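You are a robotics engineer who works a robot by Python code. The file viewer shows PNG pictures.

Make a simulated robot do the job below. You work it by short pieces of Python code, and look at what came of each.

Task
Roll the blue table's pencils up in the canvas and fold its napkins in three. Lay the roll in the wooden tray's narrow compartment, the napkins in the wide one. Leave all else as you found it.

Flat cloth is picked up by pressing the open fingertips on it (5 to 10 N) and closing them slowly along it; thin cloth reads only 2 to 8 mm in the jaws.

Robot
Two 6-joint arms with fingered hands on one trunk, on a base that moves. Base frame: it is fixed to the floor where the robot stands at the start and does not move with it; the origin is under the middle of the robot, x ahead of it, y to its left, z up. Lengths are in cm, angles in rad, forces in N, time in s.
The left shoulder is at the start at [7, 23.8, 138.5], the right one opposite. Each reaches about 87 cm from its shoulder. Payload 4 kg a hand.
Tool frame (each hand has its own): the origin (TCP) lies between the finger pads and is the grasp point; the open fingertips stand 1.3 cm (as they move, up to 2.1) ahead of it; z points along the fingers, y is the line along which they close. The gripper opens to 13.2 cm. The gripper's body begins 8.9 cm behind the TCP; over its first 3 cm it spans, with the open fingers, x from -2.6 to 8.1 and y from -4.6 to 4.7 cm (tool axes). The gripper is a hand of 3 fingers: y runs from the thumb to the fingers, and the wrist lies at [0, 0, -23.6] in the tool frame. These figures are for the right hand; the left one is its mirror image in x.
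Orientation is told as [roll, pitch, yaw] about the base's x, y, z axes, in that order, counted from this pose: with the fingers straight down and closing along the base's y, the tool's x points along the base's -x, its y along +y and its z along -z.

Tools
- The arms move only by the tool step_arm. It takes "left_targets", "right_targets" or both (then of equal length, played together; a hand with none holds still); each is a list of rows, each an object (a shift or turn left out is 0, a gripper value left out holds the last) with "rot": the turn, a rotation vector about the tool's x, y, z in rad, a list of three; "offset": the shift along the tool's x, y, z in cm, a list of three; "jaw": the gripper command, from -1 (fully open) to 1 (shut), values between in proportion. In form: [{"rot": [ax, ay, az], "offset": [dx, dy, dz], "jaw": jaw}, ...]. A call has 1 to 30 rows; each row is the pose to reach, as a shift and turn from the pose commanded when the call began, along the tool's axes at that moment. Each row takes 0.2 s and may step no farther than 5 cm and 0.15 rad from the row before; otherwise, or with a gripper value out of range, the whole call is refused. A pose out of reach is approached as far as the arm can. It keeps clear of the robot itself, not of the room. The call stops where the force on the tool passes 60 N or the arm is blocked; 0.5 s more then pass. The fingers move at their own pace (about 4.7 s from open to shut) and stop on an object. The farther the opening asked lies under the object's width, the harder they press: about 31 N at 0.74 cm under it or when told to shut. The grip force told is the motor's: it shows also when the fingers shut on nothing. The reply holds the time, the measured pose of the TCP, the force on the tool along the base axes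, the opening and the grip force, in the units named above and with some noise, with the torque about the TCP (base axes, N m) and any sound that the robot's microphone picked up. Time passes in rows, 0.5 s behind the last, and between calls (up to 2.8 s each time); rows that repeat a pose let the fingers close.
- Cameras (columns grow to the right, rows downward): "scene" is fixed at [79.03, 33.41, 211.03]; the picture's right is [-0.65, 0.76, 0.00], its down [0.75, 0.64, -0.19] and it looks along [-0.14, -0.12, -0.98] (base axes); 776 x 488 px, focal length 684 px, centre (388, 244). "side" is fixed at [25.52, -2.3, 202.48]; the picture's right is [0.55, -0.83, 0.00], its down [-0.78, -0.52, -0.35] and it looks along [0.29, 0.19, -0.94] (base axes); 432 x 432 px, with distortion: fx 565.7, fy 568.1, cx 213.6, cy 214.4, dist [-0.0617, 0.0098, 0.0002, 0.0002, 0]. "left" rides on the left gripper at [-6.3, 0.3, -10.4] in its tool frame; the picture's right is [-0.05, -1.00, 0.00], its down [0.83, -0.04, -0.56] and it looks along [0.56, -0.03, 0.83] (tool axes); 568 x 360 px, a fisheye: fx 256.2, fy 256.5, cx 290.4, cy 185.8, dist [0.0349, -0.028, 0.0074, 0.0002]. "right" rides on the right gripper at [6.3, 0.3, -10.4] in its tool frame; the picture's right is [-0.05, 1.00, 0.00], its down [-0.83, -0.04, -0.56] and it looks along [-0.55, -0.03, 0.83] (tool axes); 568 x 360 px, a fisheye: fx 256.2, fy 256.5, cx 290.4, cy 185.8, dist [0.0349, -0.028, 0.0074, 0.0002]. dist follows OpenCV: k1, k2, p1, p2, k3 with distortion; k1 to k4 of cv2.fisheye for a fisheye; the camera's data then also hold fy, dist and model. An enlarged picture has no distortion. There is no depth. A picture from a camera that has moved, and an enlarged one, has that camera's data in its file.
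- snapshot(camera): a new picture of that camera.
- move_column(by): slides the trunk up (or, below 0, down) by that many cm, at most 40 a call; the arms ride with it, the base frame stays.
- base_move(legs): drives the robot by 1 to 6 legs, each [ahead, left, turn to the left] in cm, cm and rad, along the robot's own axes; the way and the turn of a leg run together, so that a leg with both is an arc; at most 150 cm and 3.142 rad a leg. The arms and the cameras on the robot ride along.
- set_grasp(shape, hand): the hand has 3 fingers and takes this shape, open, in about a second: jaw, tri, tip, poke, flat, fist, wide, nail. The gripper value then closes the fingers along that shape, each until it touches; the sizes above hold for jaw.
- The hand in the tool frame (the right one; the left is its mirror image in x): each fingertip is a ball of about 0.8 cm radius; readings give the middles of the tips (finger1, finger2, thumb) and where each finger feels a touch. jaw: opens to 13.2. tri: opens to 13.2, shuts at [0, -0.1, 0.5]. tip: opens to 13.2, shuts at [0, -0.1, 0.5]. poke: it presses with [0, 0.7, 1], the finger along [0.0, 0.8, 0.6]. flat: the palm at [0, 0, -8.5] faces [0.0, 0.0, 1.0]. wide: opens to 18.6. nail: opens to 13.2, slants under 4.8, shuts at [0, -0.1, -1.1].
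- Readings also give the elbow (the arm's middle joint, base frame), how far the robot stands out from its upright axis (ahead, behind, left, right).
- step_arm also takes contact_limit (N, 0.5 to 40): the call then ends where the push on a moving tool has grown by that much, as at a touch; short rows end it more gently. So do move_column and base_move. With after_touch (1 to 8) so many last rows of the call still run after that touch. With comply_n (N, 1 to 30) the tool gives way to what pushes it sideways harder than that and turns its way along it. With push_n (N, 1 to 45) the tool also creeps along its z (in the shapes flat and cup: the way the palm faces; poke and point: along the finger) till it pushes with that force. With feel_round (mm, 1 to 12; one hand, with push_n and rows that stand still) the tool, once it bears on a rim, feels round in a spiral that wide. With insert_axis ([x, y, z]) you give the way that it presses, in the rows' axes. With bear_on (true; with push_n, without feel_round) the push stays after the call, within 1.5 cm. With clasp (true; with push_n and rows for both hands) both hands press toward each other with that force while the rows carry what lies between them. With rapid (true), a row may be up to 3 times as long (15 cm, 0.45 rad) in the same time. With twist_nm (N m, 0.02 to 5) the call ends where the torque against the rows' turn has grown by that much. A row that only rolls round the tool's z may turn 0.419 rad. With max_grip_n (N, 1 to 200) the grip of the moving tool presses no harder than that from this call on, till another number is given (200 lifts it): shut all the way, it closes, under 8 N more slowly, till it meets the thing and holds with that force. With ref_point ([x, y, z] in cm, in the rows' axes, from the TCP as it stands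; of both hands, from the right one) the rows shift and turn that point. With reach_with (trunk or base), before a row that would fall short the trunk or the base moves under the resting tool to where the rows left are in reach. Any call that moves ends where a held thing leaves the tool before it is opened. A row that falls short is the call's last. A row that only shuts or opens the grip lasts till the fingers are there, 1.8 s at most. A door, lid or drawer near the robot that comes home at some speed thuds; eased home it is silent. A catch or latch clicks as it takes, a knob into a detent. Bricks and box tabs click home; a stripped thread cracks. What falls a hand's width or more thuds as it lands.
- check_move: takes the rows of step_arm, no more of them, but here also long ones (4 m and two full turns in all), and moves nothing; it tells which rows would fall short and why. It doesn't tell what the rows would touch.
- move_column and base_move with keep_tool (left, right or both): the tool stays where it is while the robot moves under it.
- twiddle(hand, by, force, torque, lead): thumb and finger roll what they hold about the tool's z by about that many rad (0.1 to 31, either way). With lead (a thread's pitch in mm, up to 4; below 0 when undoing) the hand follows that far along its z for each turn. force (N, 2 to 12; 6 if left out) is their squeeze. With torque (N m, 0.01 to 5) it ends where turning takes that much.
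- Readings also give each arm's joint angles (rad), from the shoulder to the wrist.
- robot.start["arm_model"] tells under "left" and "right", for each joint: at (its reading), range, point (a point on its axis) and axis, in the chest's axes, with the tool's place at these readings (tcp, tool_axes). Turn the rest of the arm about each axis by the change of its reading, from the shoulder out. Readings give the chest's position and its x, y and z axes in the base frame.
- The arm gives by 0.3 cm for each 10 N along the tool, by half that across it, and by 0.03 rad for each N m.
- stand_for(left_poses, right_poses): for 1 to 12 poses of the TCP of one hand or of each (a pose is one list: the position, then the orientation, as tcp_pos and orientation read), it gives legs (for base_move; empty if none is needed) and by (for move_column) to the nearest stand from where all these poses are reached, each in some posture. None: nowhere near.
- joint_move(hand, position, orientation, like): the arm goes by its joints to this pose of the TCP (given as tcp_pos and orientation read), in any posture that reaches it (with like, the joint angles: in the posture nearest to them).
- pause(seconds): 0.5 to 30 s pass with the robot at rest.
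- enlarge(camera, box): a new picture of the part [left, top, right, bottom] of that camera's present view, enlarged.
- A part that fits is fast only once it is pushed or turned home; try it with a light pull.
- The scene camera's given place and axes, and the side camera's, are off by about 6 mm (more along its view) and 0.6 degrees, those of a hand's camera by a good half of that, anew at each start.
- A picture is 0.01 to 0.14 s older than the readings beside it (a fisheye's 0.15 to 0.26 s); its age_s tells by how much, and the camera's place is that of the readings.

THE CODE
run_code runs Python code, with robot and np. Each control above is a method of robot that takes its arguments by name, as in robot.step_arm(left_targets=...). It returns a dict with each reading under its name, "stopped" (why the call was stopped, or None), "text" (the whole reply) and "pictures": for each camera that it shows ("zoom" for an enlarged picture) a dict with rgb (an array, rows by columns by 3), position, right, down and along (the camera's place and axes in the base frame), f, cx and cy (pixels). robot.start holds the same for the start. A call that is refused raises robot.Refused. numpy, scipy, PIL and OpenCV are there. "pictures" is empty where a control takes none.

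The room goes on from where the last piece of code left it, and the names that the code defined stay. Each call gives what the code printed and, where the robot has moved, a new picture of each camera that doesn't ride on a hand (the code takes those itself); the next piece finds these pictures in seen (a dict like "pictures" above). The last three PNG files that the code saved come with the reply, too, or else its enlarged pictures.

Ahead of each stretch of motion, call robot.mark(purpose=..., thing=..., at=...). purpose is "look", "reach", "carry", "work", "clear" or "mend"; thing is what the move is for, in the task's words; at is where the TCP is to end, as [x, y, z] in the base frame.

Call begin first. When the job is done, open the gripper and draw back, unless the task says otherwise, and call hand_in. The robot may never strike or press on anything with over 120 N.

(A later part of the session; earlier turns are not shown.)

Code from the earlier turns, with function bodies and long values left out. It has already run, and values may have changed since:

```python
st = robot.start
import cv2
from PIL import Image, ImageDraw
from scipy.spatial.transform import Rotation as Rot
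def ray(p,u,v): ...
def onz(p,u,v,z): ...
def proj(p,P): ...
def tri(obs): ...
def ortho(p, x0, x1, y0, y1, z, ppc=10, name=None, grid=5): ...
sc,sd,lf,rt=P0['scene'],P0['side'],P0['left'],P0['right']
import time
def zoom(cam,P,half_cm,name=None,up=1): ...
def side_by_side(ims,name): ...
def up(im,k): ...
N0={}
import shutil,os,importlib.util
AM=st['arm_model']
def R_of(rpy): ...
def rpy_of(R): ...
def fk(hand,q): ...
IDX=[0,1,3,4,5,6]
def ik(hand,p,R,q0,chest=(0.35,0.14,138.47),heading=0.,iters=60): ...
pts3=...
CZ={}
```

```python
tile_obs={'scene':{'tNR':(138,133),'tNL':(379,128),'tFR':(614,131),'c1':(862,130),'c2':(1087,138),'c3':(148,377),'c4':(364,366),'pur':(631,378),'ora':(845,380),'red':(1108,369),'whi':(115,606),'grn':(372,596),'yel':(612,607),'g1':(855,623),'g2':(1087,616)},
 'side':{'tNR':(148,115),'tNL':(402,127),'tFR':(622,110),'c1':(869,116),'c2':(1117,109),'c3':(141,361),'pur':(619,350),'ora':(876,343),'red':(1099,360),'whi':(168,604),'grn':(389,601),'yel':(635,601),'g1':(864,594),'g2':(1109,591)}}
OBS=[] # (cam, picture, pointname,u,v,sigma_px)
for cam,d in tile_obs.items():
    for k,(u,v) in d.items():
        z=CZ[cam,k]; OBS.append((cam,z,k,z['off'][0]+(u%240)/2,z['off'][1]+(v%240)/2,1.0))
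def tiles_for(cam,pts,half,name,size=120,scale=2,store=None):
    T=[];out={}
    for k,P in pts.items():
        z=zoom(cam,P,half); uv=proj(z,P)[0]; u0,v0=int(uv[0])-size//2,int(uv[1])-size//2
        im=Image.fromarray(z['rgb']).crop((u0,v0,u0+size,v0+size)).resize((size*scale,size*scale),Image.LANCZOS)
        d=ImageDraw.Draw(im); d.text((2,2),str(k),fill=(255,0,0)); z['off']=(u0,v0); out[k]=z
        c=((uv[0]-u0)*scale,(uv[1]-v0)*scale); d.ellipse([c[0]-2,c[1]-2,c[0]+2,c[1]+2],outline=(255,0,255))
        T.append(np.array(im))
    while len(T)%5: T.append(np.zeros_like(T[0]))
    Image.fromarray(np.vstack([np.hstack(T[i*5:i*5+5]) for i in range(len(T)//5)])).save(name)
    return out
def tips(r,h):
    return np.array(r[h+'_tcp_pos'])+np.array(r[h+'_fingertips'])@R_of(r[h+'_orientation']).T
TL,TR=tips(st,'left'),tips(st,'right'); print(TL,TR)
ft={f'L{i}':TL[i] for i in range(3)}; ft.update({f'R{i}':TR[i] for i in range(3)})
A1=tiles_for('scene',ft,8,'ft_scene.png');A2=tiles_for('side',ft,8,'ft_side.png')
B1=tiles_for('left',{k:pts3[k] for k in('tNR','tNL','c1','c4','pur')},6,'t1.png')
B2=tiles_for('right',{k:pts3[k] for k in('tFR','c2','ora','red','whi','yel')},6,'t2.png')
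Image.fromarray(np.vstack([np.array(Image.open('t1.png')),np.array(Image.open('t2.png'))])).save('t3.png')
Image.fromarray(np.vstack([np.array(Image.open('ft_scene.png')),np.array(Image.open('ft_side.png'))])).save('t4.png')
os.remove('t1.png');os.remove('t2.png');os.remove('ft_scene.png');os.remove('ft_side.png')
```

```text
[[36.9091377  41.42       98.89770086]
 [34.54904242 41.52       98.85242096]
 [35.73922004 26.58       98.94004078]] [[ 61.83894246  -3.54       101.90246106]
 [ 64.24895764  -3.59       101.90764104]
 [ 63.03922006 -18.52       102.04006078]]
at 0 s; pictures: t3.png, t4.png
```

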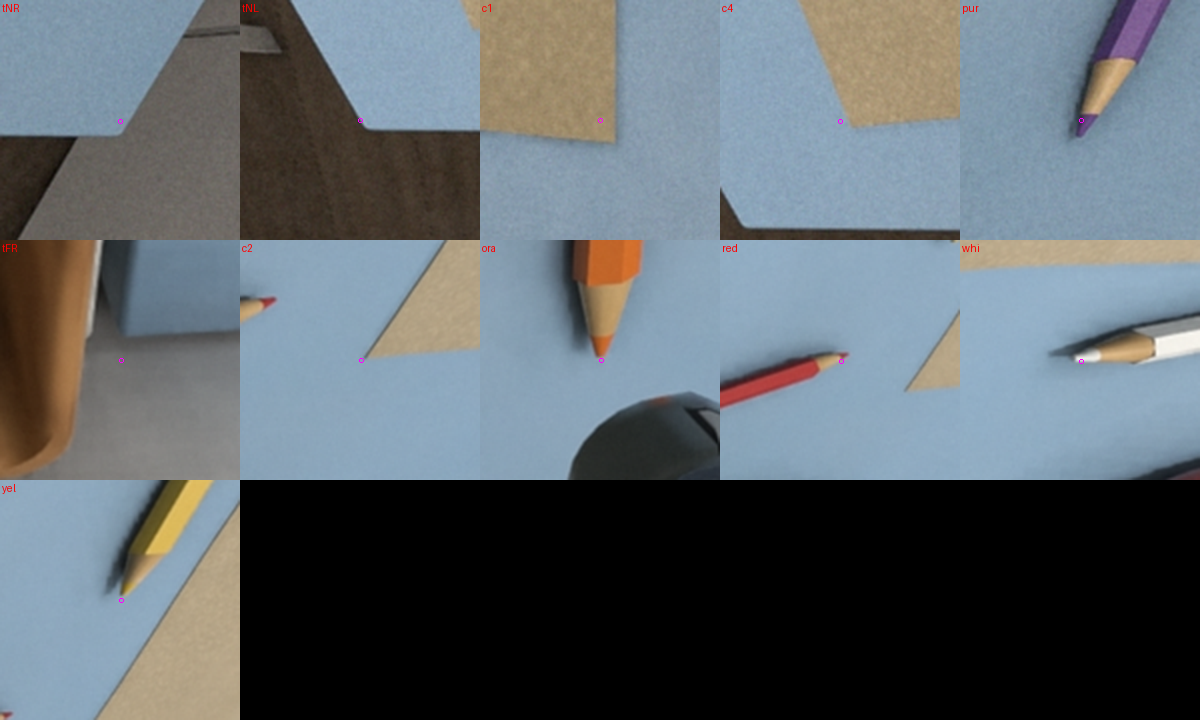

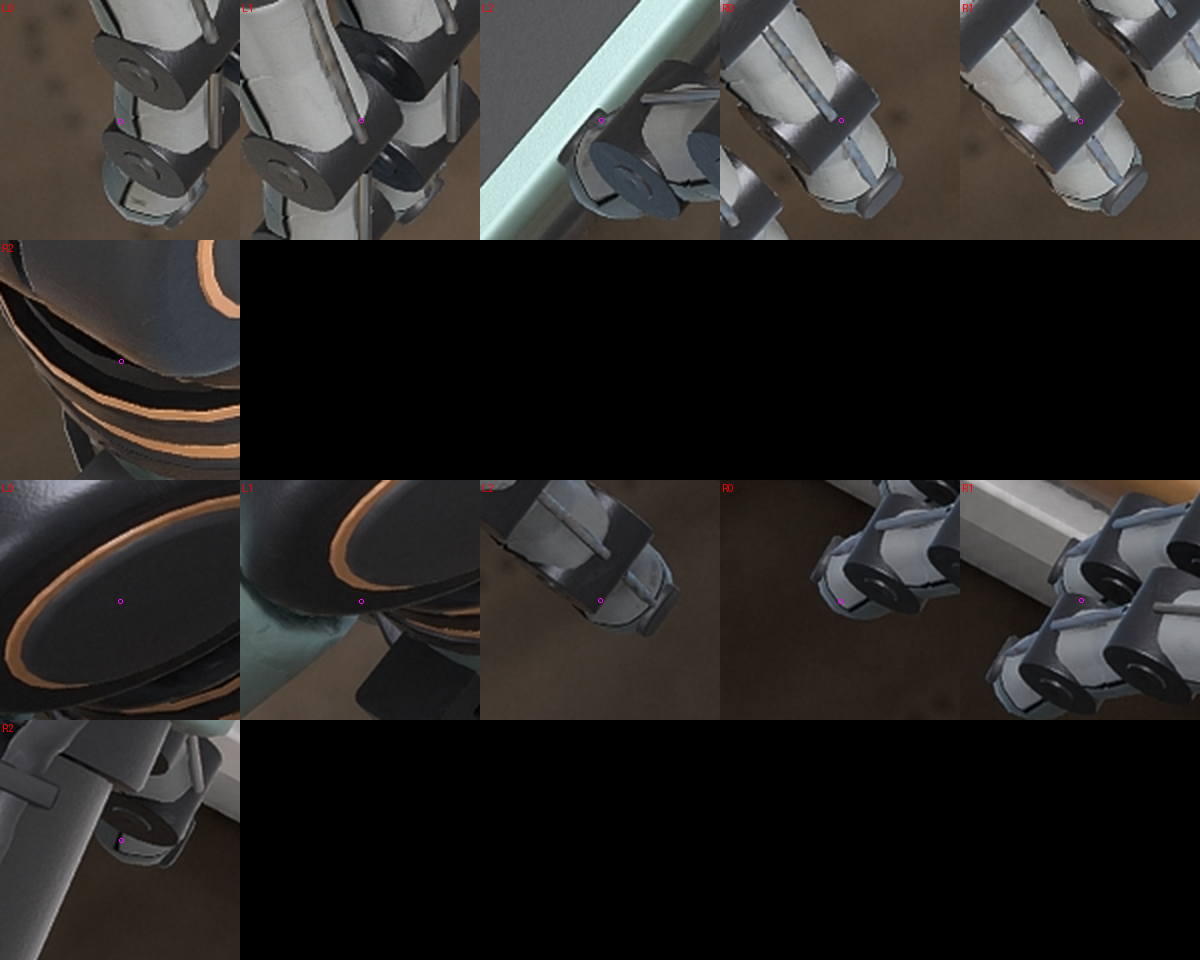

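```python
from scipy.optimize import least_squares
for cam,Z,d,s in [('left',B1,{'tNR':(121,136),'tNL':(365,129),'c1':(616,143),'c4':(851,127),'pur':(1079,135)},1.5),
                ('right',B2,{'tFR':(126,336),'c2':(363,359),'ora':(601,356),'red':(848,355),'whi':(1076,358),'yel':(122,594)},1.5),
                ('scene',A1,{'L0':(151,178),'L2':(618,171),'R0':(851,172),'R1':(1096,170)},3),
                ('side',A2,{'L2':(630,588),'R0':(856,578),'R2':(143,824)},3)]:
    for k,(u,v) in d.items():
        z=Z[k]
        if cam in('left','right'): z['Rtool']=R_of(st[cam+'_orientation'])
        OBS.append((cam,z,k,z['off'][0]+(u%240)/2,z['off'][1]+(v%240)/2,s))
KNOWN=dict(ft)
HZ={k:0.62 for k in('pur','ora','red','whi','grn','yel')}; HZ.update({k:0. for k in('tNR','tNL','tFR')}); HZ.update({k:0.12 for k in('c1','c2','c3','c4','g1','g2')})
CAL={c:np.zeros(6) for c in('scene','side','left','right')}
def corr(p,cam,cal=None):
    d=(cal or CAL)[cam]; B=np.array([p['right'],p['down'],p['along']],float).T
    U,_,Vt=np.linalg.svd(B);B=U@Vt
    B2=B@Rot.from_rotvec(d[3:]).as_matrix()
    q=dict(p); q['position']=np.array(p['position'])+B@d[:3]; q['right'],q['down'],q['along']=B2.T
    return q
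PT={k:np.array(v,float) for k,v in pts3.items()}
def bundle(zt_prior=None):
    global CAL,PT,ZT
    names=[k for k in PT if k not in KNOWN]; cams=list(CAL)
    def unpack(x):
        cal={c:x[6*i:6*i+6] for i,c in enumerate(cams)}
        pt={k:x[25+3*i:28+3*i] for i,k in enumerate(names)}; pt.update(KNOWN)
        return cal,x[24],pt
    def res(x):
        cal,zt,pt=unpack(x); r=[]
        for cam,z,k,u,v,s in OBS: r+=list((proj(corr(z,cam,cal),pt[k])[0]-[u-.0,v-.0])/s)
        for c in cams:
            k=1 if c in('scene','side') else .55
            r+=list(cal[c][:3]/(np.array([.4,.4,.8])*k))+list(cal[c][3:]/(0.008*k))
        for k in names:
            if k in HZ: r.append((pt[k][2]-zt-HZ[k])/0.07)
        if zt_prior: r.append((zt-zt_prior)/0.05)
        return np.array(r)
    x0=np.r_[np.concatenate([CAL[c] for c in cams]),79.2,np.concatenate([PT[k] for k in names])]
    s=least_squares(res,x0,loss='soft_l1'); cal,ZT,pt=unpack(s.x); CAL=cal; PT.update({k:pt[k] for k in names})
    C=np.linalg.inv(s.jac.T@s.jac); sg=np.sqrt(np.diag(C))
    print('cost',s.cost,'n',len(s.fun),'ZT',ZT,'+-',sg[24]); 
    return sg,names,s
sg,names,s=bundle()
np.set_printoptions(precision=3,suppress=True,linewidth=160)
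for c in CAL: print(c,CAL[c])
for i,k in enumerate(names): print(k,PT[k].round(2),sg[25+3*i:28+3*i].round(2))
print(s.fun[:2*len(OBS)].round(1))
```

```text
cost 11.860143554336265 n 133 ZT 80.31526150860297 +- 0.23363180111281473
scene [-0.165 -0.209  0.608  0.006 -0.    -0.001]
side [ 0.069  0.012 -0.188 -0.003 -0.004  0.004]
left [ 0.118  0.225 -0.467 -0.001  0.003 -0.   ]
right [-0.138  0.159 -0.813 -0.005 -0.002 -0.001]
tNR [42.44  1.09 80.26] [0.08 0.08 0.25]
tNL [39.55 65.92 80.3 ] [0.12 0.16 0.24]
tFR [102.04   3.77  80.29] [0.15 0.11 0.24]
c1 [44.14 34.36 80.44] [0.08 0.09 0.24]
c2 [72.26 35.25 80.38] [0.09 0.1  0.24]
c3 [71.31 60.33 80.42] [0.11 0.16 0.25]
c4 [43.21 59.43 80.43] [0.11 0.15 0.24]
pur [47.18 13.2  80.97] [0.07 0.07 0.24]
ora [68.16  7.07 80.96] [0.08 0.07 0.23]
red [69.26 29.19 80.97] [0.08 0.09 0.24]
whi [75.9  44.28 80.98] [0.1  0.12 0.24]
grn [98.15  9.48 80.95] [0.14 0.1  0.24]
yel [63.08 31.06 80.96] [0.08 0.09 0.24]
g1 [86.62 45.58 80.43] [0.12 0.13 0.25]
g2 [94.34 25.77 80.42] [0.13 0.11 0.24]
[ 0.7 -0.5 -0.2 -0.2  0.4 -0.1  0.2  0.1 -0.4 -0.2  0.3 -0.2 -0.   0.  -0.   0.6  0.1  0.3 -0.1  0.3  0.   0.2 -0.4  0.1 -0.3  0.4  0.4 -0.  -0.2 -0.3  0.5
 -0.5 -0.2 -0.2  0.3 -0.2  0.2 -0.  -0.1 -0.3  0.3 -0.3  0.   0.5  0.   0.3 -0.1  0.3 -0.2  0.2 -0.4  0.3 -0.3  0.6  0.4 -0.1 -0.2 -0.3  0.2 -0.3 -0.  -0.
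  0.   0.2 -0.1  0.1  0.2  0.3 -0.1  0.3  1.1 -0.3 -0.2  0.1 -0.3 -0.4 -0.6 -0.1  0.3  0.2 -0.9 -0.6  0.7 -0.1 -0.1 -0.6 -1.  -0.2 -0.9 -0.3  0.5  0.3 -0.4
 -1.3]
at 0 s; pictures: none, as the robot has not moved
```

```python
def look(cam,P,half):
    return corr(zoom(cam,P,half),cam)
def gridimg(p,x0,x1,y0,y1,z,ppc,grid=5):
    ortho(p,x0,x1,y0,y1,z,ppc,'/tmp/_g.png',grid); return np.array(Image.open('/tmp/_g.png'))
def top2(x0,x1,y0,y1,z,ppc,name,cams=('scene','side'),grid=5,stack='h'):
    P=[(x0+x1)/2,(y0+y1)/2,z]; half=np.hypot(x1-x0,y1-y0)/2*0.92; ims=[];pp=[]
    for c in cams:
        p=look(c,P,half); pp.append(p); ims.append(gridimg(p,x0,x1,y0,y1,z,ppc,grid))
    if stack=='h': side_by_side(ims,name)
    else: Image.fromarray(np.vstack(ims)).save(name)
    return pp
def pencil_axis(c0,ang,cam='scene',z=None,half=10):
    z=z or ZT+0.62
    p=look(cam,[c0[0],c0[1],z],half); ppc=30
    im=ortho(p,c0[0]-10,c0[0]+10,c0[1]-10,c0[1]+10,z,ppc).astype(float)
    hsv=cv2.cvtColor(im.astype(np.uint8),cv2.COLOR_RGB2HSV)
    bg=(hsv[...,0]>98)&(hsv[...,0]<112)&(hsv[...,1]>40)
    H,W=bg.shape; xs=c0[0]+10-(np.arange(H)+.5)/ppc; ys=c0[1]+10-(np.arange(W)+.5)/ppc
    X,Y=np.meshgrid(xs,ys,indexing='ij'); d=np.array([np.cos(ang),np.sin(ang)]); n=np.array([-d[1],d[0]]); c=np.array(c0[:2],float)
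    for it in range(3):
        a=(X-c[0])*d[0]+(Y-c[1])*d[1]; b=(X-c[0])*n[0]+(Y-c[1])*n[1]
        m=(~bg)&(np.abs(a)<4.5)&(np.abs(b)<1.15)
        k=np.polyfit(a[m],b[m],1); c=c+n*k[1]; ang+=np.arctan(k[0]); d=np.array([np.cos(ang),np.sin(ang)]); n=np.array([-d[1],d[0]])
    m2=(~bg)&(np.abs(a)<8.8)&(np.abs(b)<0.12); lo,hi=np.percentile(a[m2],[0.2,99.8])
    return c+d*(lo+hi)/2,ang,hi-lo,m.sum()/ppc**2/9
PEN={}
for k,(c,a) in dict(ora=([60.8,5.6],0.19),pur=([54.7,12.8],-0.05),yel=([55.6,30.5],0.09),red=([72,22.2],-1.21),whi=([74.3,51.7],-1.37),grn=([97.8,17],-1.52)).items():
    r=pencil_axis(c,a); r2=pencil_axis(c,a,'side'); PEN[k]=(r[0],r[1]); print(k,r,r2)
top2(70,108,-42,6,ZT+4,20,'tray.png',cams=('scene',))
z=robot.enlarge(camera='right',box=[130,130,400,310])['pictures']['zoom'];TRZ=corr(z,'right');Image.fromarray(up(z['rgb'],2)).save('tray_r.png')
top2(36,108,-4,72,ZT+.3,12,'all.png',cams=('side',))
```

```text
ora (array([60.731,  5.611]), np.float64(0.18549989626636026), np.float64(15.193185612173465), np.float64(1.422716049382716)) (array([60.762,  5.699]), np.float64(0.1854106688111773), np.float64(15.2029182090773), np.float64(1.3937037037037037))
pur (array([54.667, 12.69 ]), np.float64(-0.06054503060550001), np.float64(15.060099919378416), np.float64(1.4107407407407409)) (array([54.768, 12.775]), np.float64(-0.06050746464528919), np.float64(15.201010461019438), np.float64(1.3718518518518517))
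yel (array([55.522, 30.37 ]), np.float64(0.08624539793991107), np.float64(15.208129427595429), np.float64(1.357283950617284)) (array([55.589, 30.452]), np.float64(0.08602491238912985), np.float64(15.182846356727307), np.float64(1.514320987654321))
red (array([71.964, 22.119]), np.float64(-1.2020473904430111), np.float64(15.12792391590693), np.float64(1.3849382716049383)) (array([72.002, 22.23 ]), np.float64(-1.202068937811216), np.float64(15.113716924028031), np.float64(1.6392592592592594))
whi (array([74.365, 51.683]), np.float64(-1.3661656777744235), np.float64(15.127085115072955), np.float64(1.3002469135802468)) (array([74.382, 51.814]), np.float64(-1.3656569762631905), np.float64(15.201480326477093), np.float64(1.59320987654321))
grn (array([97.719, 16.947]), np.float64(-1.509051812964798), np.float64(15.024828299941639), np.float64(1.401851851851852)) (array([97.714, 17.066]), np.float64(-1.5207183708060705), np.float64(15.120961716233396), np.float64(1.7624691358024691))
at 0 s; pictures: tray_r.png, _g.png, all.png
```

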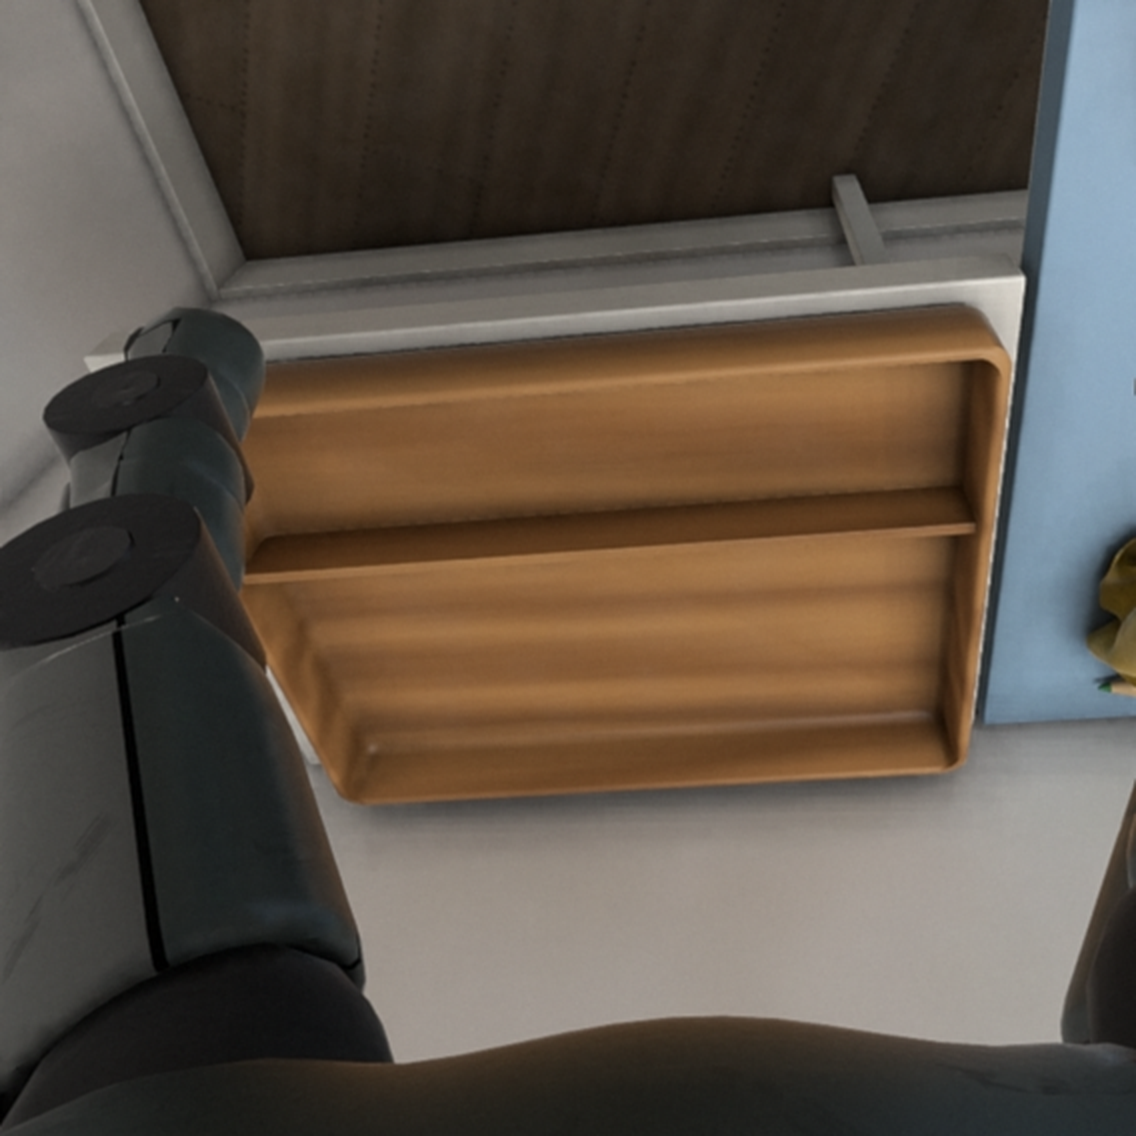

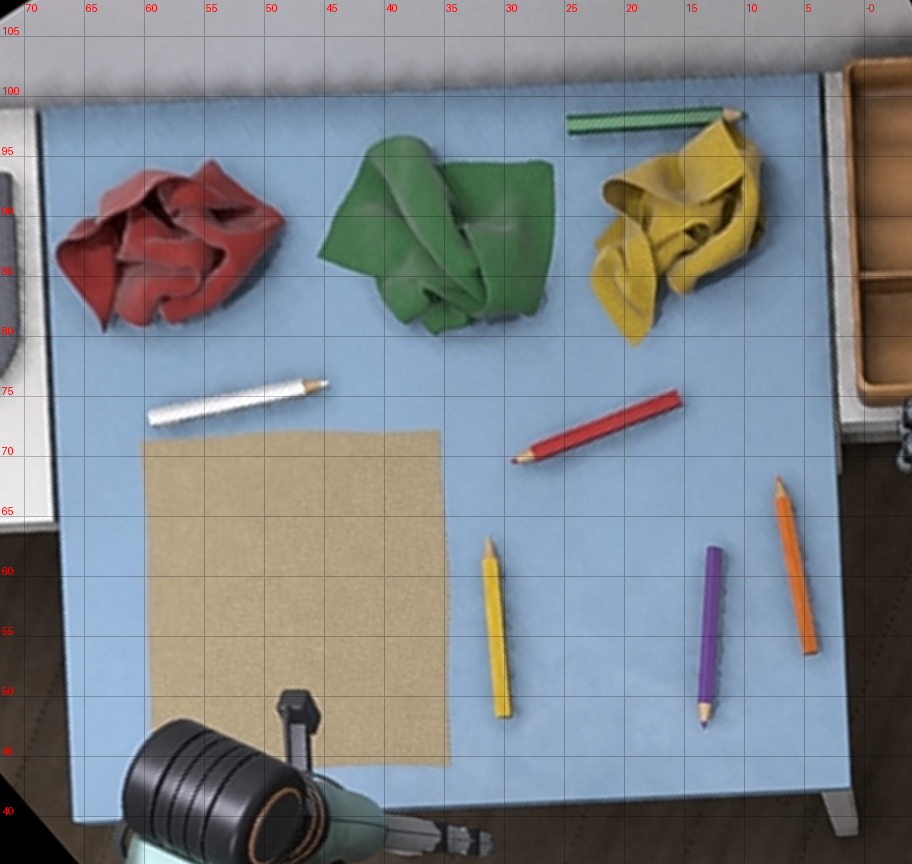

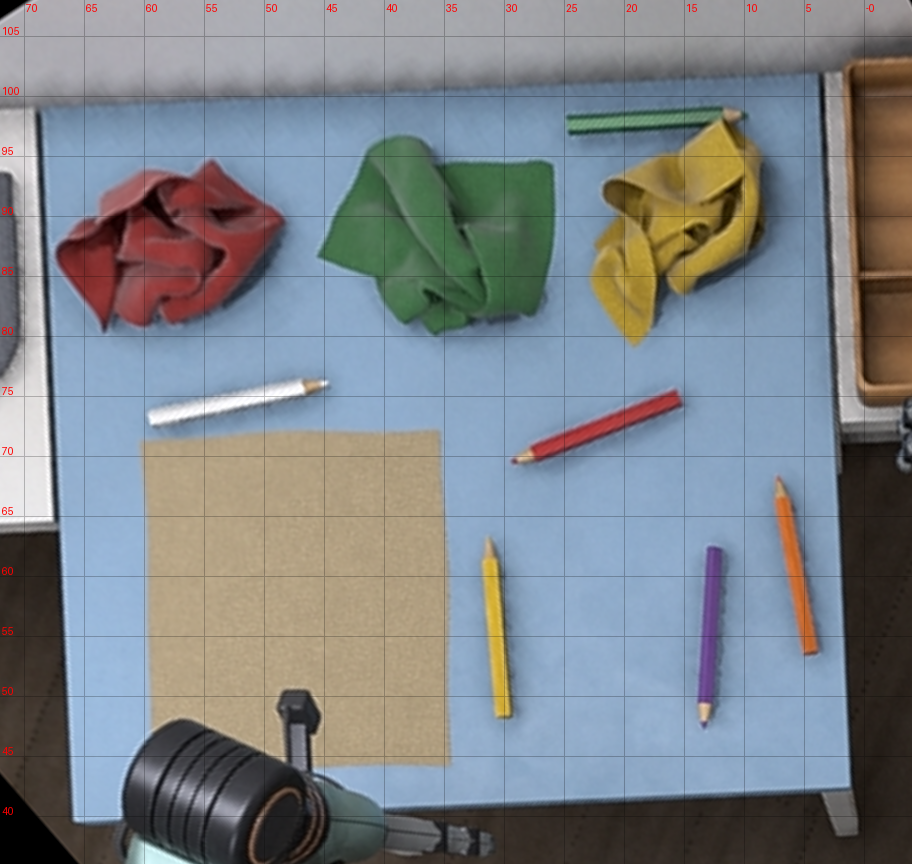

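```python
def zoom2(cam,P,half_cm): return look(cam,P,half_cm)
def gridimg(p,x0,x1,y0,y1,z,ppc,grid=5):
    im=ortho(p,x0,x1,y0,y1,z,ppc); H,W=im.shape[:2]
    I=Image.fromarray(im).convert('RGBA');ov=Image.new('RGBA',I.size,(0,0,0,0));d=ImageDraw.Draw(ov)
    if grid:
        for x in np.arange(np.ceil(x0/grid)*grid,x1,grid):
            r=(x1-x)*ppc;d.line([(0,r),(W,r)],fill=(0,0,0,60));d.text((2,r-11),f'{x:g}',fill=(255,0,0,255))
        for y in np.arange(np.ceil(y0/grid)*grid,y1,grid):
            c=(y1-y)*ppc;d.line([(c,0),(c,H)],fill=(0,0,0,60));d.text((c+2,2),f'{y:g}',fill=(255,0,0,255))
    return np.array(Image.alpha_composite(I,ov).convert('RGB'))
for u,v in [(245,260),(1025,192),(142,0)]: print('floor',onz(TRZ,u/2,v/2,0))
for u,v in [(217,298),(1025,222)]: print('skirt top',[onz(TRZ,u/2,v/2,z) for z in (8,10,12)])
pz=look('scene',[88,-16,83],24); TSZ=pz; Image.fromarray(up(pz['rgb'],2)).save('tray_s.png')
pz=look('side',[88,-2,83],18); TDZ=pz; Image.fromarray(up(pz['rgb'],2)).save('tray_d.png')
```

```text
floor [104.379 -76.343   0.   ]
floor [100.3    29.929   0.   ]
floor [ 71.166 -77.257   0.   ]
skirt top [array([106.148, -77.255,   8.   ]), array([105.206, -75.993,  10.   ]), array([104.264, -74.732,  12.   ])]
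skirt top [array([101.131,  27.657,   8.   ]), array([100.284,  26.932,  10.   ]), array([99.437, 26.206, 12.   ])]
at 0 s; pictures: tray_s.png, tray_d.png
```

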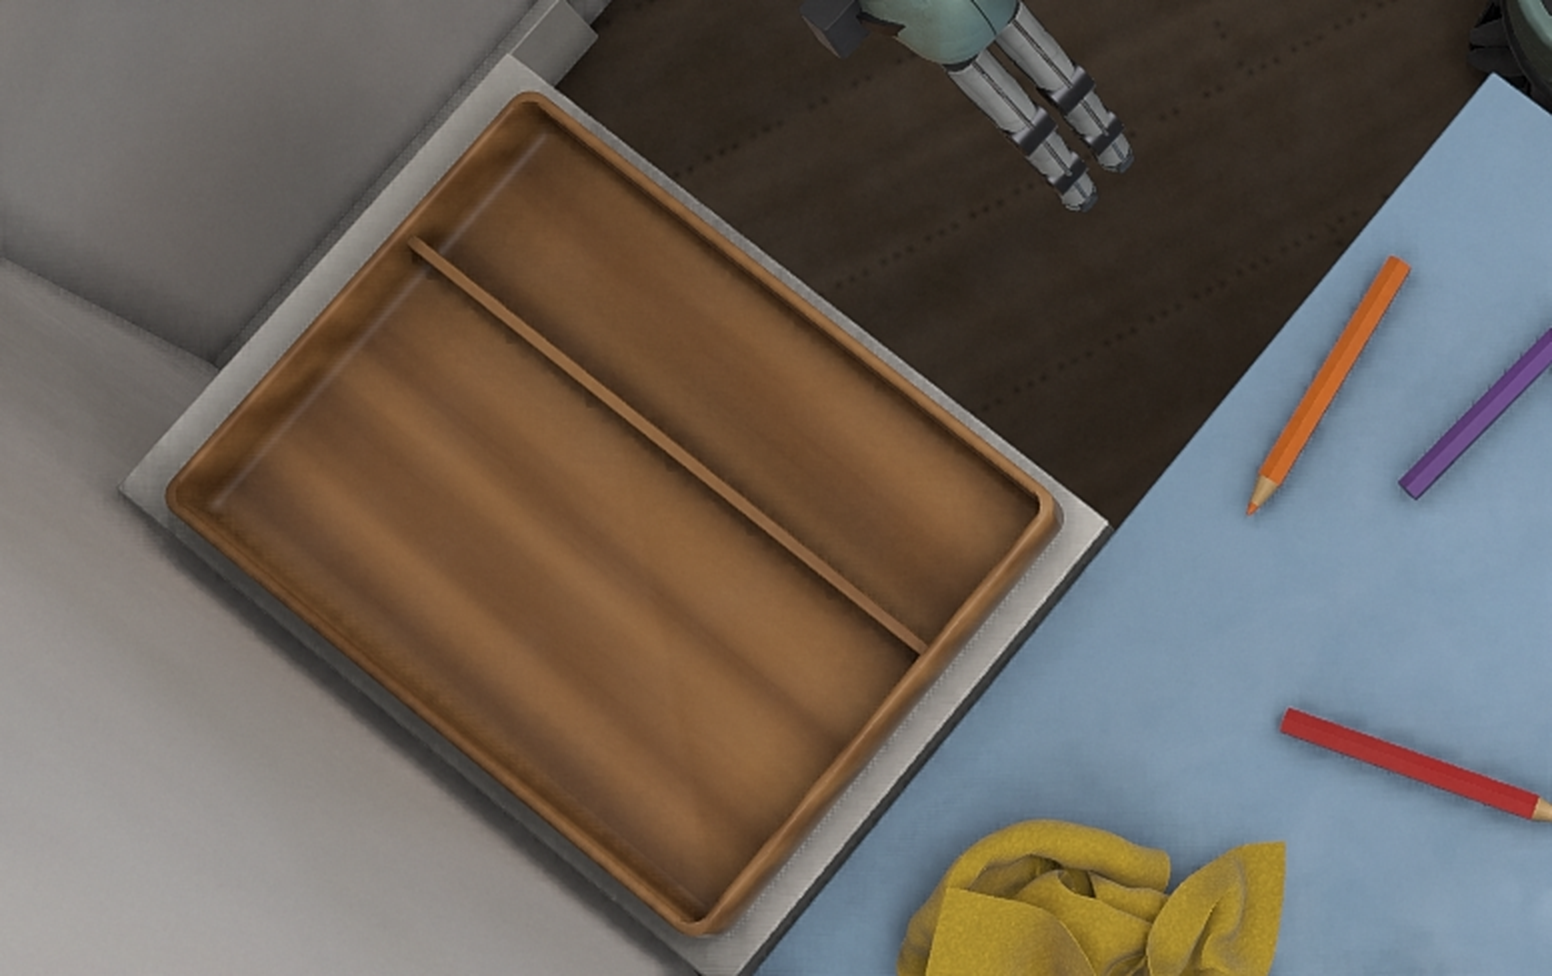

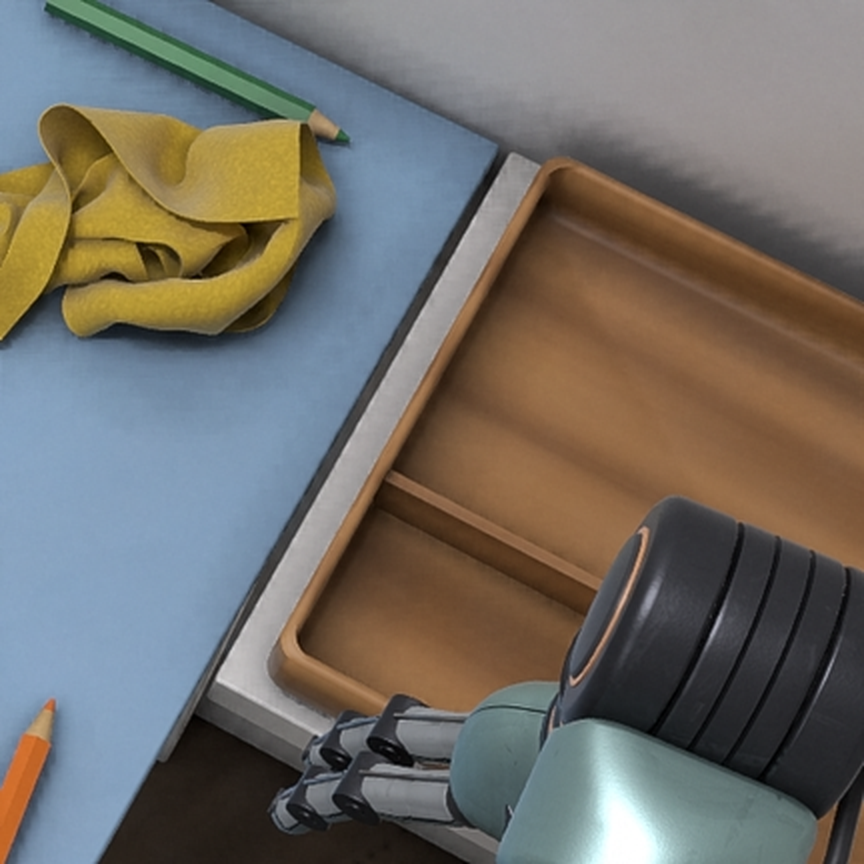

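```python
def T(*o): 
    r=tri([(p,u/2,v/2) for p,u,v in o]); return r[0].round(2),r[1]
print('rim near-left',T((TSZ,1044,500),(TDZ,287,640),(TRZ,1001,357)))
print('rim far-left',T((TSZ,698,928),(TDZ,556,163),(TRZ,958,765)))
print('rim far-right',T((TSZ,173,493),(TRZ,355,800)))
print('divider left',T((TSZ,924,649),(TDZ,391,477),(TRZ,975,526)))
print('divider right',T((TSZ,411,241),(TRZ,245,579)))
print('shelf near-left',T((TSZ,1109,525),(TDZ,216,682),(TRZ,1025,276)))
print('shelf near-right',T((TSZ,511,56),(TRZ,86,360)))
print('shelf far-right',T((TSZ,118,489),(TRZ,315,765)))
print('divider foot',T((TDZ,379,507),(TRZ,965,487)))
for u,v in [(528,97),(173,493),(698,928),(1044,500)]: print(onz(TSZ,u/2,v/2,84.8))
print('wall corner line',[onz(TSZ,0,257/2,z).round(1) for z in (30,40,50,60)],[onz(TSZ,215/2,360/2,z).round(1) for z in (0,10,20,30)])
```

```text
rim near-left (array([74.32, -0.1 , 84.43]), [0.15, 0.2, 0.13])
rim far-left (array([100.09,   1.11,  84.22]), [0.08, 0.05, 0.04])
rim far-right (array([101.5 , -32.58,  84.34]), [0.06, 0.06])
divider left (array([83.45,  0.08, 83.62]), [0.02, 0.08, 0.1])
divider right (array([ 85.02, -33.43,  83.49]), [0.08, 0.08])
shelf near-left (array([73.  ,  1.86, 79.97]), [0.05, 0.1, 0.06])
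shelf near-right (array([ 74.74, -38.25,  80.34]), [0.12, 0.12])
shelf far-right (array([103.86, -36.97,  80.34]), [0.0, 0.0])
divider foot (array([82.68, -0.07, 81.93]), [0.18, 0.18])
[ 75.913 -33.52   84.8  ]
[101.412 -32.408  84.8  ]
[99.937  1.314 84.8  ]
[74.35 -0.15 84.8 ]
wall corner line [array([107.3, -82.6,  30. ]), array([105.7, -76.2,  40. ]), array([104.2, -69.8,  50. ]), array([102.6, -63.4,  60. ])] [array([106.6, -82. ,   0. ]), array([105.3, -76.5,  10. ]), array([104. , -71.1,  20. ]), array([102.7, -65.6,  30. ])]
at 0 s; pictures: none, as the robot has not moved
```

```python
src=r'''
import numpy as np, copy
from PIL import Image, ImageDraw
def cr(a,b): return a[...,0]*b[...,1]-a[...,1]*b[...,0]
def pp(a): return np.stack([-a[...,1],a[...,0]],-1)
class S:
    def __init__(s,pen,c=2.0,L=28.2,N=24,mu_t=.6,mu_cc=.6,mu_pc=.6,mu_pp=.4,mu_f=1.0,rc=.1):
        s.N=N;s.l=L/(N-1);s.rc=rc
        s.x=np.stack([np.arange(N)*s.l,np.full(N,rc)],-1);s.v=np.zeros((N,2))
        s.w=0.8*s.l*981;s.m=10.;s.B=0.8*981*c**3
        s.p=np.array(pen,float);s.M=len(pen);s.a=np.zeros(s.M);s.pv=np.zeros((s.M,2));s.pw=np.zeros(s.M)
        s.pm=60.;s.pI=30.;s.R=.70-.058;s.t=0;s.dt=4e-4;s.k=1e7
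        s.h=np.array([0,30.]);s.th=0.;s.gap=8.;s.gcmd=8.;s.F=5e5;s.hold=None;s.hv=np.zeros(2);s.nail=0.;s.push=None
        M=s.M;s.nP=N+6*M+6
        s.S=np.array([(i,i+1) for i in range(N-1)]+[(N+6*j+i,N+6*j+(i+1)%6) for j in range(M) for i in range(6)]+[(N+6*M+i,N+6*M+i+1) for i in (0,1,3,4)])
        s.r=np.r_[np.full(N,rc),np.full(6*M,.05),np.full(6,.8)]
        s.body=np.r_[np.zeros(N,int),np.repeat(np.arange(M)+1,6),np.full(6,M+1)]
        ty=np.r_[np.zeros(N,int),np.ones(6*M,int),np.full(6,2)]
        mus=np.array([[mu_cc,mu_pc,mu_f],[mu_pc,mu_pp,mu_f],[mu_f,mu_f,0]])
        s.mu=mus[ty[:,None],ty[s.S[:,0]][None,:]];s.mut=mu_t
        ok=s.body[:,None]!=s.body[s.S[:,0]][None,:]
        I=np.arange(s.nP)[:,None];J=s.S[:,0][None,:]
        ok|=(I<N)&(J<N)&((I<J-1)|(I>J+2));s.ok=ok
        s.st=np.zeros(ok.shape);s.tt=np.zeros(s.nP);s.n=0;s.fp=s.fing();s.frames=[];s.Ff=np.zeros((6,2))
    def fing(s):
        z=np.array([-np.sin(s.th),-np.cos(s.th)]);y=np.array([np.cos(s.th),-np.sin(s.th)]);o=[]
        for sg in(-1,1):
            g=s.gap/2+.8
            o+=[s.h+sg*y*g,s.h+sg*y*(g+s.nail*2.2)-z*2.2,s.h+sg*y*max(2.5,g*.6+1.2)-z*9]
        return np.array(o)
    def pts(s):
        an=s.a[:,None]+np.arange(6)*np.pi/3
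        s.rel=s.R*np.stack([np.cos(an),np.sin(an)],-1)
        return np.vstack([s.x,(s.p[:,None]+s.rel).reshape(-1,2),s.fp])
    def step(s):
        N,M,dt=s.N,s.M,s.dt
        f=s.fing();fv=(f-s.fp)/dt;s.fp=f
        X=s.pts();V=np.vstack([s.v,(s.pv[:,None]+s.pw[:,None,None]*pp(s.rel)).reshape(-1,2),fv])
        if s.n%25==0:
            A=X[s.S[:,0]];E=X[s.S[:,1]]-A;D=X[:,None]-A[None]
            t=np.clip((D*E).sum(-1)/(E*E).sum(-1),0,1);d=np.linalg.norm(D-t[...,None]*E,axis=-1)-s.r[:,None]-s.r[s.S[:,0]][None]
            m=s.ok&(d<.2);s.st[~m]=0;s.I,s.J=np.nonzero(m);s.A=s.S[s.J,0];s.Bi=s.S[s.J,1];s.rr=s.r[s.I]+s.r[s.A];s.mm=s.mu[s.I,s.J];s.all=np.r_[s.I,s.A,s.Bi]
        s.n+=1;F=np.zeros((s.nP,2))
        if len(s.I):
            A=X[s.A];E=X[s.Bi]-A;D=X[s.I]-A
            t=np.clip((D*E).sum(-1)/(E*E).sum(-1),0,1)[:,None];D=D-t*E;d=np.sqrt((D*D).sum(-1))+1e-9;n=D/d[:,None];tn=pp(n)
            vr=V[s.I]-V[s.A]*(1-t)-V[s.Bi]*t;pen=s.rr-d
            fn=np.where(pen>0,np.maximum(s.k*pen-1500*(vr*n).sum(-1),0),0);vt=(vr*tn).sum(-1)
            lim=s.mm*fn;q=np.clip(s.st[s.I,s.J]-.3*s.k*vt*dt,-lim,lim);s.st[s.I,s.J]=q
            G=fn[:,None]*n+np.clip(q-500*vt,-lim,lim)[:,None]*tn;G=np.vstack([G,-G*(1-t),-G*t])
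            F[:,0]=np.bincount(s.all,G[:,0],s.nP);F[:,1]=np.bincount(s.all,G[:,1],s.nP)
        s.Ff=F[-6:].copy()
        pen=s.r-X[:,1];fn=np.where(pen>0,np.maximum(s.k*pen-1500*V[:,1],0),0);lim=s.mut*fn
        s.tt=np.clip(s.tt-.3*s.k*V[:,0]*dt,-lim,lim);F[:,1]+=fn;F[:,0]+=np.clip(s.tt-500*V[:,0],-lim,lim)
        e=s.x[1:]-s.x[:-1];le=np.sqrt((e*e).sum(-1))[:,None];u=e/le
        T=(1.5e7*(le-s.l)+1000*((s.v[1:]-s.v[:-1])*u).sum(-1)[:,None])*u;Fc=F[:N];Fc[:-1]+=T;Fc[1:]-=T
        an=np.arctan2(cr(u[:-1],u[1:]),(u[:-1]*u[1:]).sum(-1));Mo=np.r_[0,s.B*an/s.l,0];Q=(Mo[1:]-Mo[:-1])[:,None]*pp(u)/le;Fc[1:]+=Q;Fc[:-1]-=Q
        Fc[:,1]-=s.w
        if s.hold is not None: Fc[0]+=2e6*(s.hold-s.x[0])-2000*s.v[0]
        s.v+=dt*(Fc/s.m-5*s.v);s.x+=dt*s.v
        Fp=F[N:N+6*M].reshape(M,6,2);Ft=Fp.sum(1);Ft[:,1]-=9810
        s.pv+=dt*(Ft/s.pm-5*s.pv);s.pw+=dt*(cr(s.rel,Fp).sum(1)/s.pI-5*s.pw);s.p+=dt*s.pv;s.a+=dt*s.pw
        y=np.array([np.cos(s.th),-np.sin(s.th)]);g=(s.Ff[3:].sum(0)@y-s.Ff[:3].sum(0)@y)/2
        s.gap+=dt*(np.clip((s.gcmd-s.gap)*20,-2*(1-g/s.F),3) if s.gcmd<s.gap else np.clip((s.gcmd-s.gap)*20,0,3))
        s.t+=dt
    def wait(s,T):
        for _ in range(int(T/s.dt)): s.step()
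    def move(s,h,th=None,T=None,gap=None,push=None):
        h0=s.h.copy();t0=s.th;h=np.array(h,float);th=t0 if th is None else th
        T=T or max(np.linalg.norm(h-h0)/4,abs(th-t0)/.8,.1);n=int(T/s.dt)
        if gap is not None:s.gcmd=gap
        for i in range(n):
            a=(i+1)/n;z=s.h[1];s.h=h0+(h-h0)*a;s.th=t0+(th-t0)*a
            if push: s.h[1]=max(z+s.dt*np.clip(3*(s.Ff[:,1].sum()/push/1e5-1),-3,4),.9)
            s.step()
    def tele(s,h,th,gap): s.h=np.array(h,float);s.th=th;s.gap=s.gcmd=gap;s.fp=s.fing();s.n=0
    def carry(s,path,v=6):
        s.hold=s.x[0].copy()
        for p in path:
            a=s.hold.copy();n=int(np.linalg.norm(p-a)/v/s.dt)+1
            for i in range(n): s.hold=a+(p-a)*(i+1)/n;s.step()
    def snap(s,txt=''):
        k=12;im=Image.new('RGB',(330,110),'white');d=ImageDraw.Draw(im);f=lambda P:[((p[0]-4)*k,104-p[1]*k) for p in P]
        X=s.pts();d.line([(0,104),(330,104)],fill='blue')
        for o in(0,3):
            P=f(s.fp[o:o+3]);d.line(P,fill='gray',width=19)
            for q in P:d.ellipse([q[0]-9.6,q[1]-9.6,q[0]+9.6,q[1]+9.6],fill='gray')
        for j in range(s.M):d.polygon(f(X[s.N+6*j:s.N+6*j+6]),fill=['red','orange','gold','green','purple','cyan'][j],outline='black')
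        d.line(f(s.x),fill='saddlebrown',width=2);q=f(s.x[:1])[0];d.ellipse([q[0]-2,q[1]-2,q[0]+2,q[1]+2],fill='magenta')
        w=s.wind();d.text((200,2),txt+'\n%.2f-%.2f'%(w.min(),w.max()),fill='black');s.frames.append(np.array(im))
    def wind(s):
        D=s.x[None]-s.p[:,None];return np.arctan2(cr(D[:,:-1],D[:,1:]),(D[:,:-1]*D[:,1:]).sum(-1)).sum(1)/2/np.pi
def sheet(fr,name,n=4):
    fr=list(fr)
    while len(fr)%n:fr.append(np.full_like(fr[0],255))
    Image.fromarray(np.vstack([np.hstack(fr[i:i+n]) for i in range(0,len(fr),n)])).save(name)
'''
open('sim2.py','w').write(src); exec(src.replace('def pp(','def pp_(').replace('pp(','pp_('),SIM:={})
import copy
def stack(u0,kind):
    if kind=='row': return [(u0+1.7*i,.81) for i in range(6)]
    if kind=='321': return [(u0+1.6*i,.81) for i in range(3)]+[(u0+.8+1.6*i,2.03) for i in range(2)]+[(u0+1.6,3.25)]
    if kind=='42': return [(u0+1.6*i,.81) for i in range(4)]+[(u0+.8+1.6*i,2.03) for i in range(2)]
t0=time.time(); FR=[]; BASES={}
for kind,u0,end in(('321',10.5,17.5),('row',4.5,18.5)):
    s=SIM['S'](stack(u0,kind),c=2.0); s.wait(.4)
    s.carry(np.array([[1,3],[5,7.],[10,8]])); s.snap(kind); s.carry(np.array([[15,6],[end,3],[end,1.]])); s.wait(.3); s.snap('held'); s.hold=None; s.wait(1.5); s.snap('free'); BASES[kind]=s
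    s2=copy.deepcopy(s); s2.frames=[]
    cx=(s2.p[:,0].min()+s2.p[:,0].max())/2; s2.tele([cx,6],0,9); s2.move([cx,1.25]); s2.gcmd=0; s2.wait(3.2); s2.snap('grip'); BASES[kind+'g']=s2
    FR+=s.frames+s2.frames
SIM['sheet'](FR,'sim.png'); print(time.time()-t0)
```

```text
13.996619462966919
at 0 s; pictures: sim.png
```

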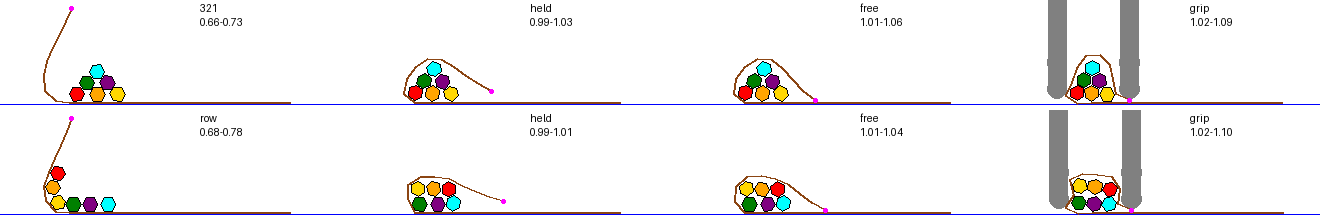

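```python
def stroke(s,th=1.2,adv=3.5,zend=2.6,th0=0.,gap0=8.5,F=5e5,out='up',snap=True,z0=1.25,nail=0,opn=2.0):
    cx=(s.p[:,0].min()+s.p[:,0].max())/2; s.F=F; s.nail=nail
    w=s.p[:,0].max()-s.p[:,0].min()+1.4
    s.tele([cx,8],th0,w+3); s.move([cx,z0+abs(np.sin(th0))*(w+3+1.6)/2],T=1); s.gcmd=0
    for i in range(30):
        s.wait(.08); s.h[1]=s.h[1]
    if snap: s.snap('grip')
    g=s.gap/2+.8; n=8; h0=s.h.copy()
    for i in range(1,n+1):
        a=i/n; t=th0+(th-th0)*a
        s.move([h0[0]+adv*a, max(z0+g*abs(np.sin(t)),z0+(zend-z0)*a)],t,T=.25)
        if snap and i in(n//2,n): s.snap('turn')
    g0=s.gap; z=np.array([-np.sin(th),-np.cos(th)]);y=np.array([np.cos(th),-np.sin(th)])
    s.move(s.h-y*opn/2,gap=g0+opn,T=.8)
    s.move(s.h-z*4+[0,.3],T=1.2); s.tele([0,30],0,8); s.wait(1.)
    if snap: s.snap('free')
def pushroll(s,dist,N=2.,start=-1.,th=0):
    # shut fingertips (one ball) on top
    cx=s.p[:,0].mean(); s.tele([cx+start,7],th,-1.6); s.gcmd=-1.6
    s.move([cx+start,7],T=1.5,push=N)
    for i in range(3):
        s.move([s.h[0]+dist/3,0],T=dist/9,push=N); s.snap('push')
    s.move(s.h+[0,4],T=.8); s.tele([0,30],0,8); s.wait(1); s.snap('free')
FR=[]
for kind in('row',):
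    s=copy.deepcopy(BASES[kind]); s.frames=[]
    for k in range(4): stroke(s)
    FR+=s.frames
    s=copy.deepcopy(BASES[kind]); s.frames=[]
    for k in range(2): pushroll(s,6)
    FR+=s.frames
SIM['sheet'](FR,'sim.png')
```

```text
at 0 s; pictures: sim.png
```

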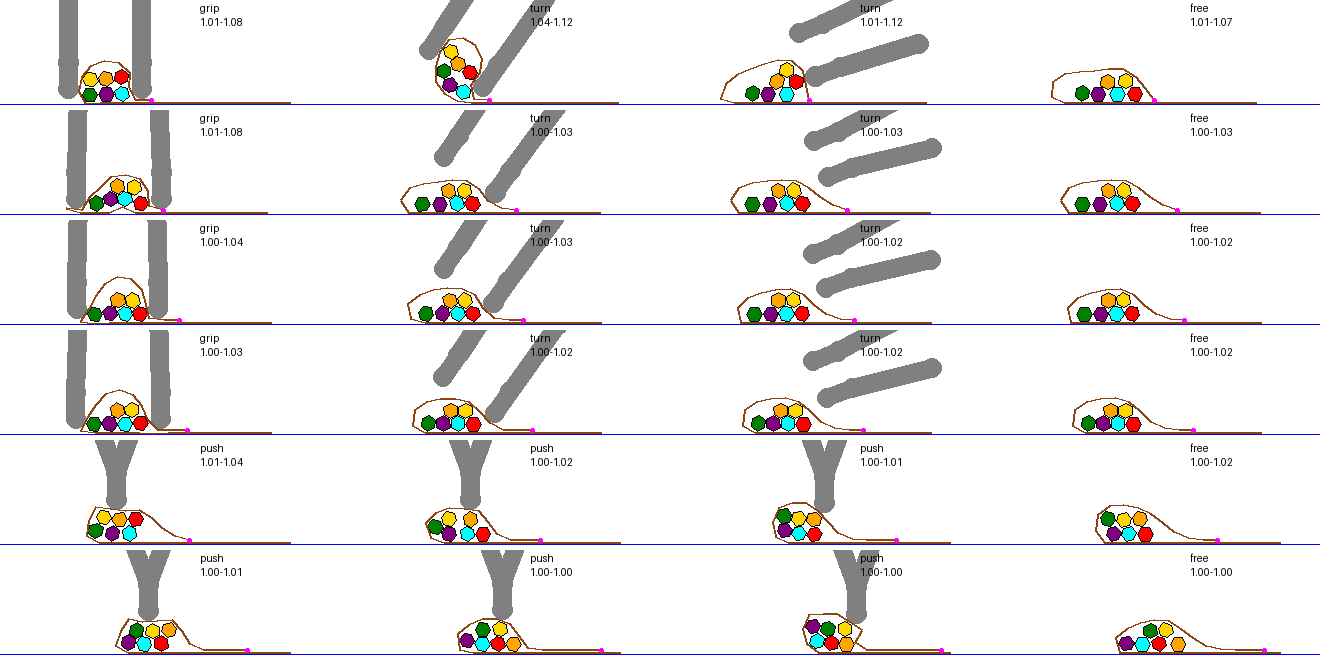

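```python
def barflip(c,uA=5.2,uB=11.,sp=1.8,land=19.,H=7.,lean=.7,N=24,pile=False,snap=True,**kw):
    B=[(uB+sp*i,.81) for i in range(5)] if not pile else [(uB+sp*i,.81) for i in range(3)]+[(uB+sp/2+sp*i,2.03) for i in range(2)]
    s=SIM['S']([(uA,.81)]+B,c=c,N=N,**kw); s.wait(.2)
    s.carry(np.array([[1,2],[3.5,3.8],[6,3.6],[uA+2.9,1.5]])); s.wait(.2)
    cx=s.p[0,0]; s.tele([cx-.2,4],0,3.2); 
    s.move([cx-.2,2.4],T=.4); s.hold=None; s.move([cx-.2,1.2],T=.3); s.gcmd=0; s.wait(1.2)
    if snap: s.snap('c=%.1f grip'%c)
    u0=s.h[0]; s.move([u0+1,4.]); s.move([u0+5,H-.5],.2*lean);s.move([land-5,H],.6*lean)
    if snap: s.snap()
    s.move([land-2.5,H-2],lean); 
    if snap: s.snap()
    s.move([land-.5,2.8],lean); s.move([land,1.6],lean*.6); s.wait(.2)
    if snap: s.snap()
    s.gcmd=s.gap+1.2; s.wait(.5); z=np.array([-np.sin(s.th),-np.cos(s.th)]); s.move(s.h-z*4); s.tele([0,30],0,8); s.wait(1.2); s.snap('free')
    return s
def pushroll(s,dist,N=2.,start=-1.,th=0,n=2):
    cx=s.p[:,0].mean(); s.tele([cx+start,6],th,-1.6); s.gcmd=-1.6
    s.move([cx+start,6],T=1.2,push=N)
    for i in range(n):
        s.move([s.h[0]+dist/n,0],T=dist/3/n,push=N); s.snap('push')
    s.move(s.h+[0,4],T=.6); s.tele([0,30],0,8); s.wait(.8); s.snap('free')
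FR=[];t0=time.time()
for c in(1.3,2.,2.8):
    s=barflip(c); pushroll(s,7); FR+=s.frames
SIM['sheet'](FR,'sim.png');print(time.time()-t0)
```

```text
27.81886076927185
at 0 s; pictures: sim.png
```

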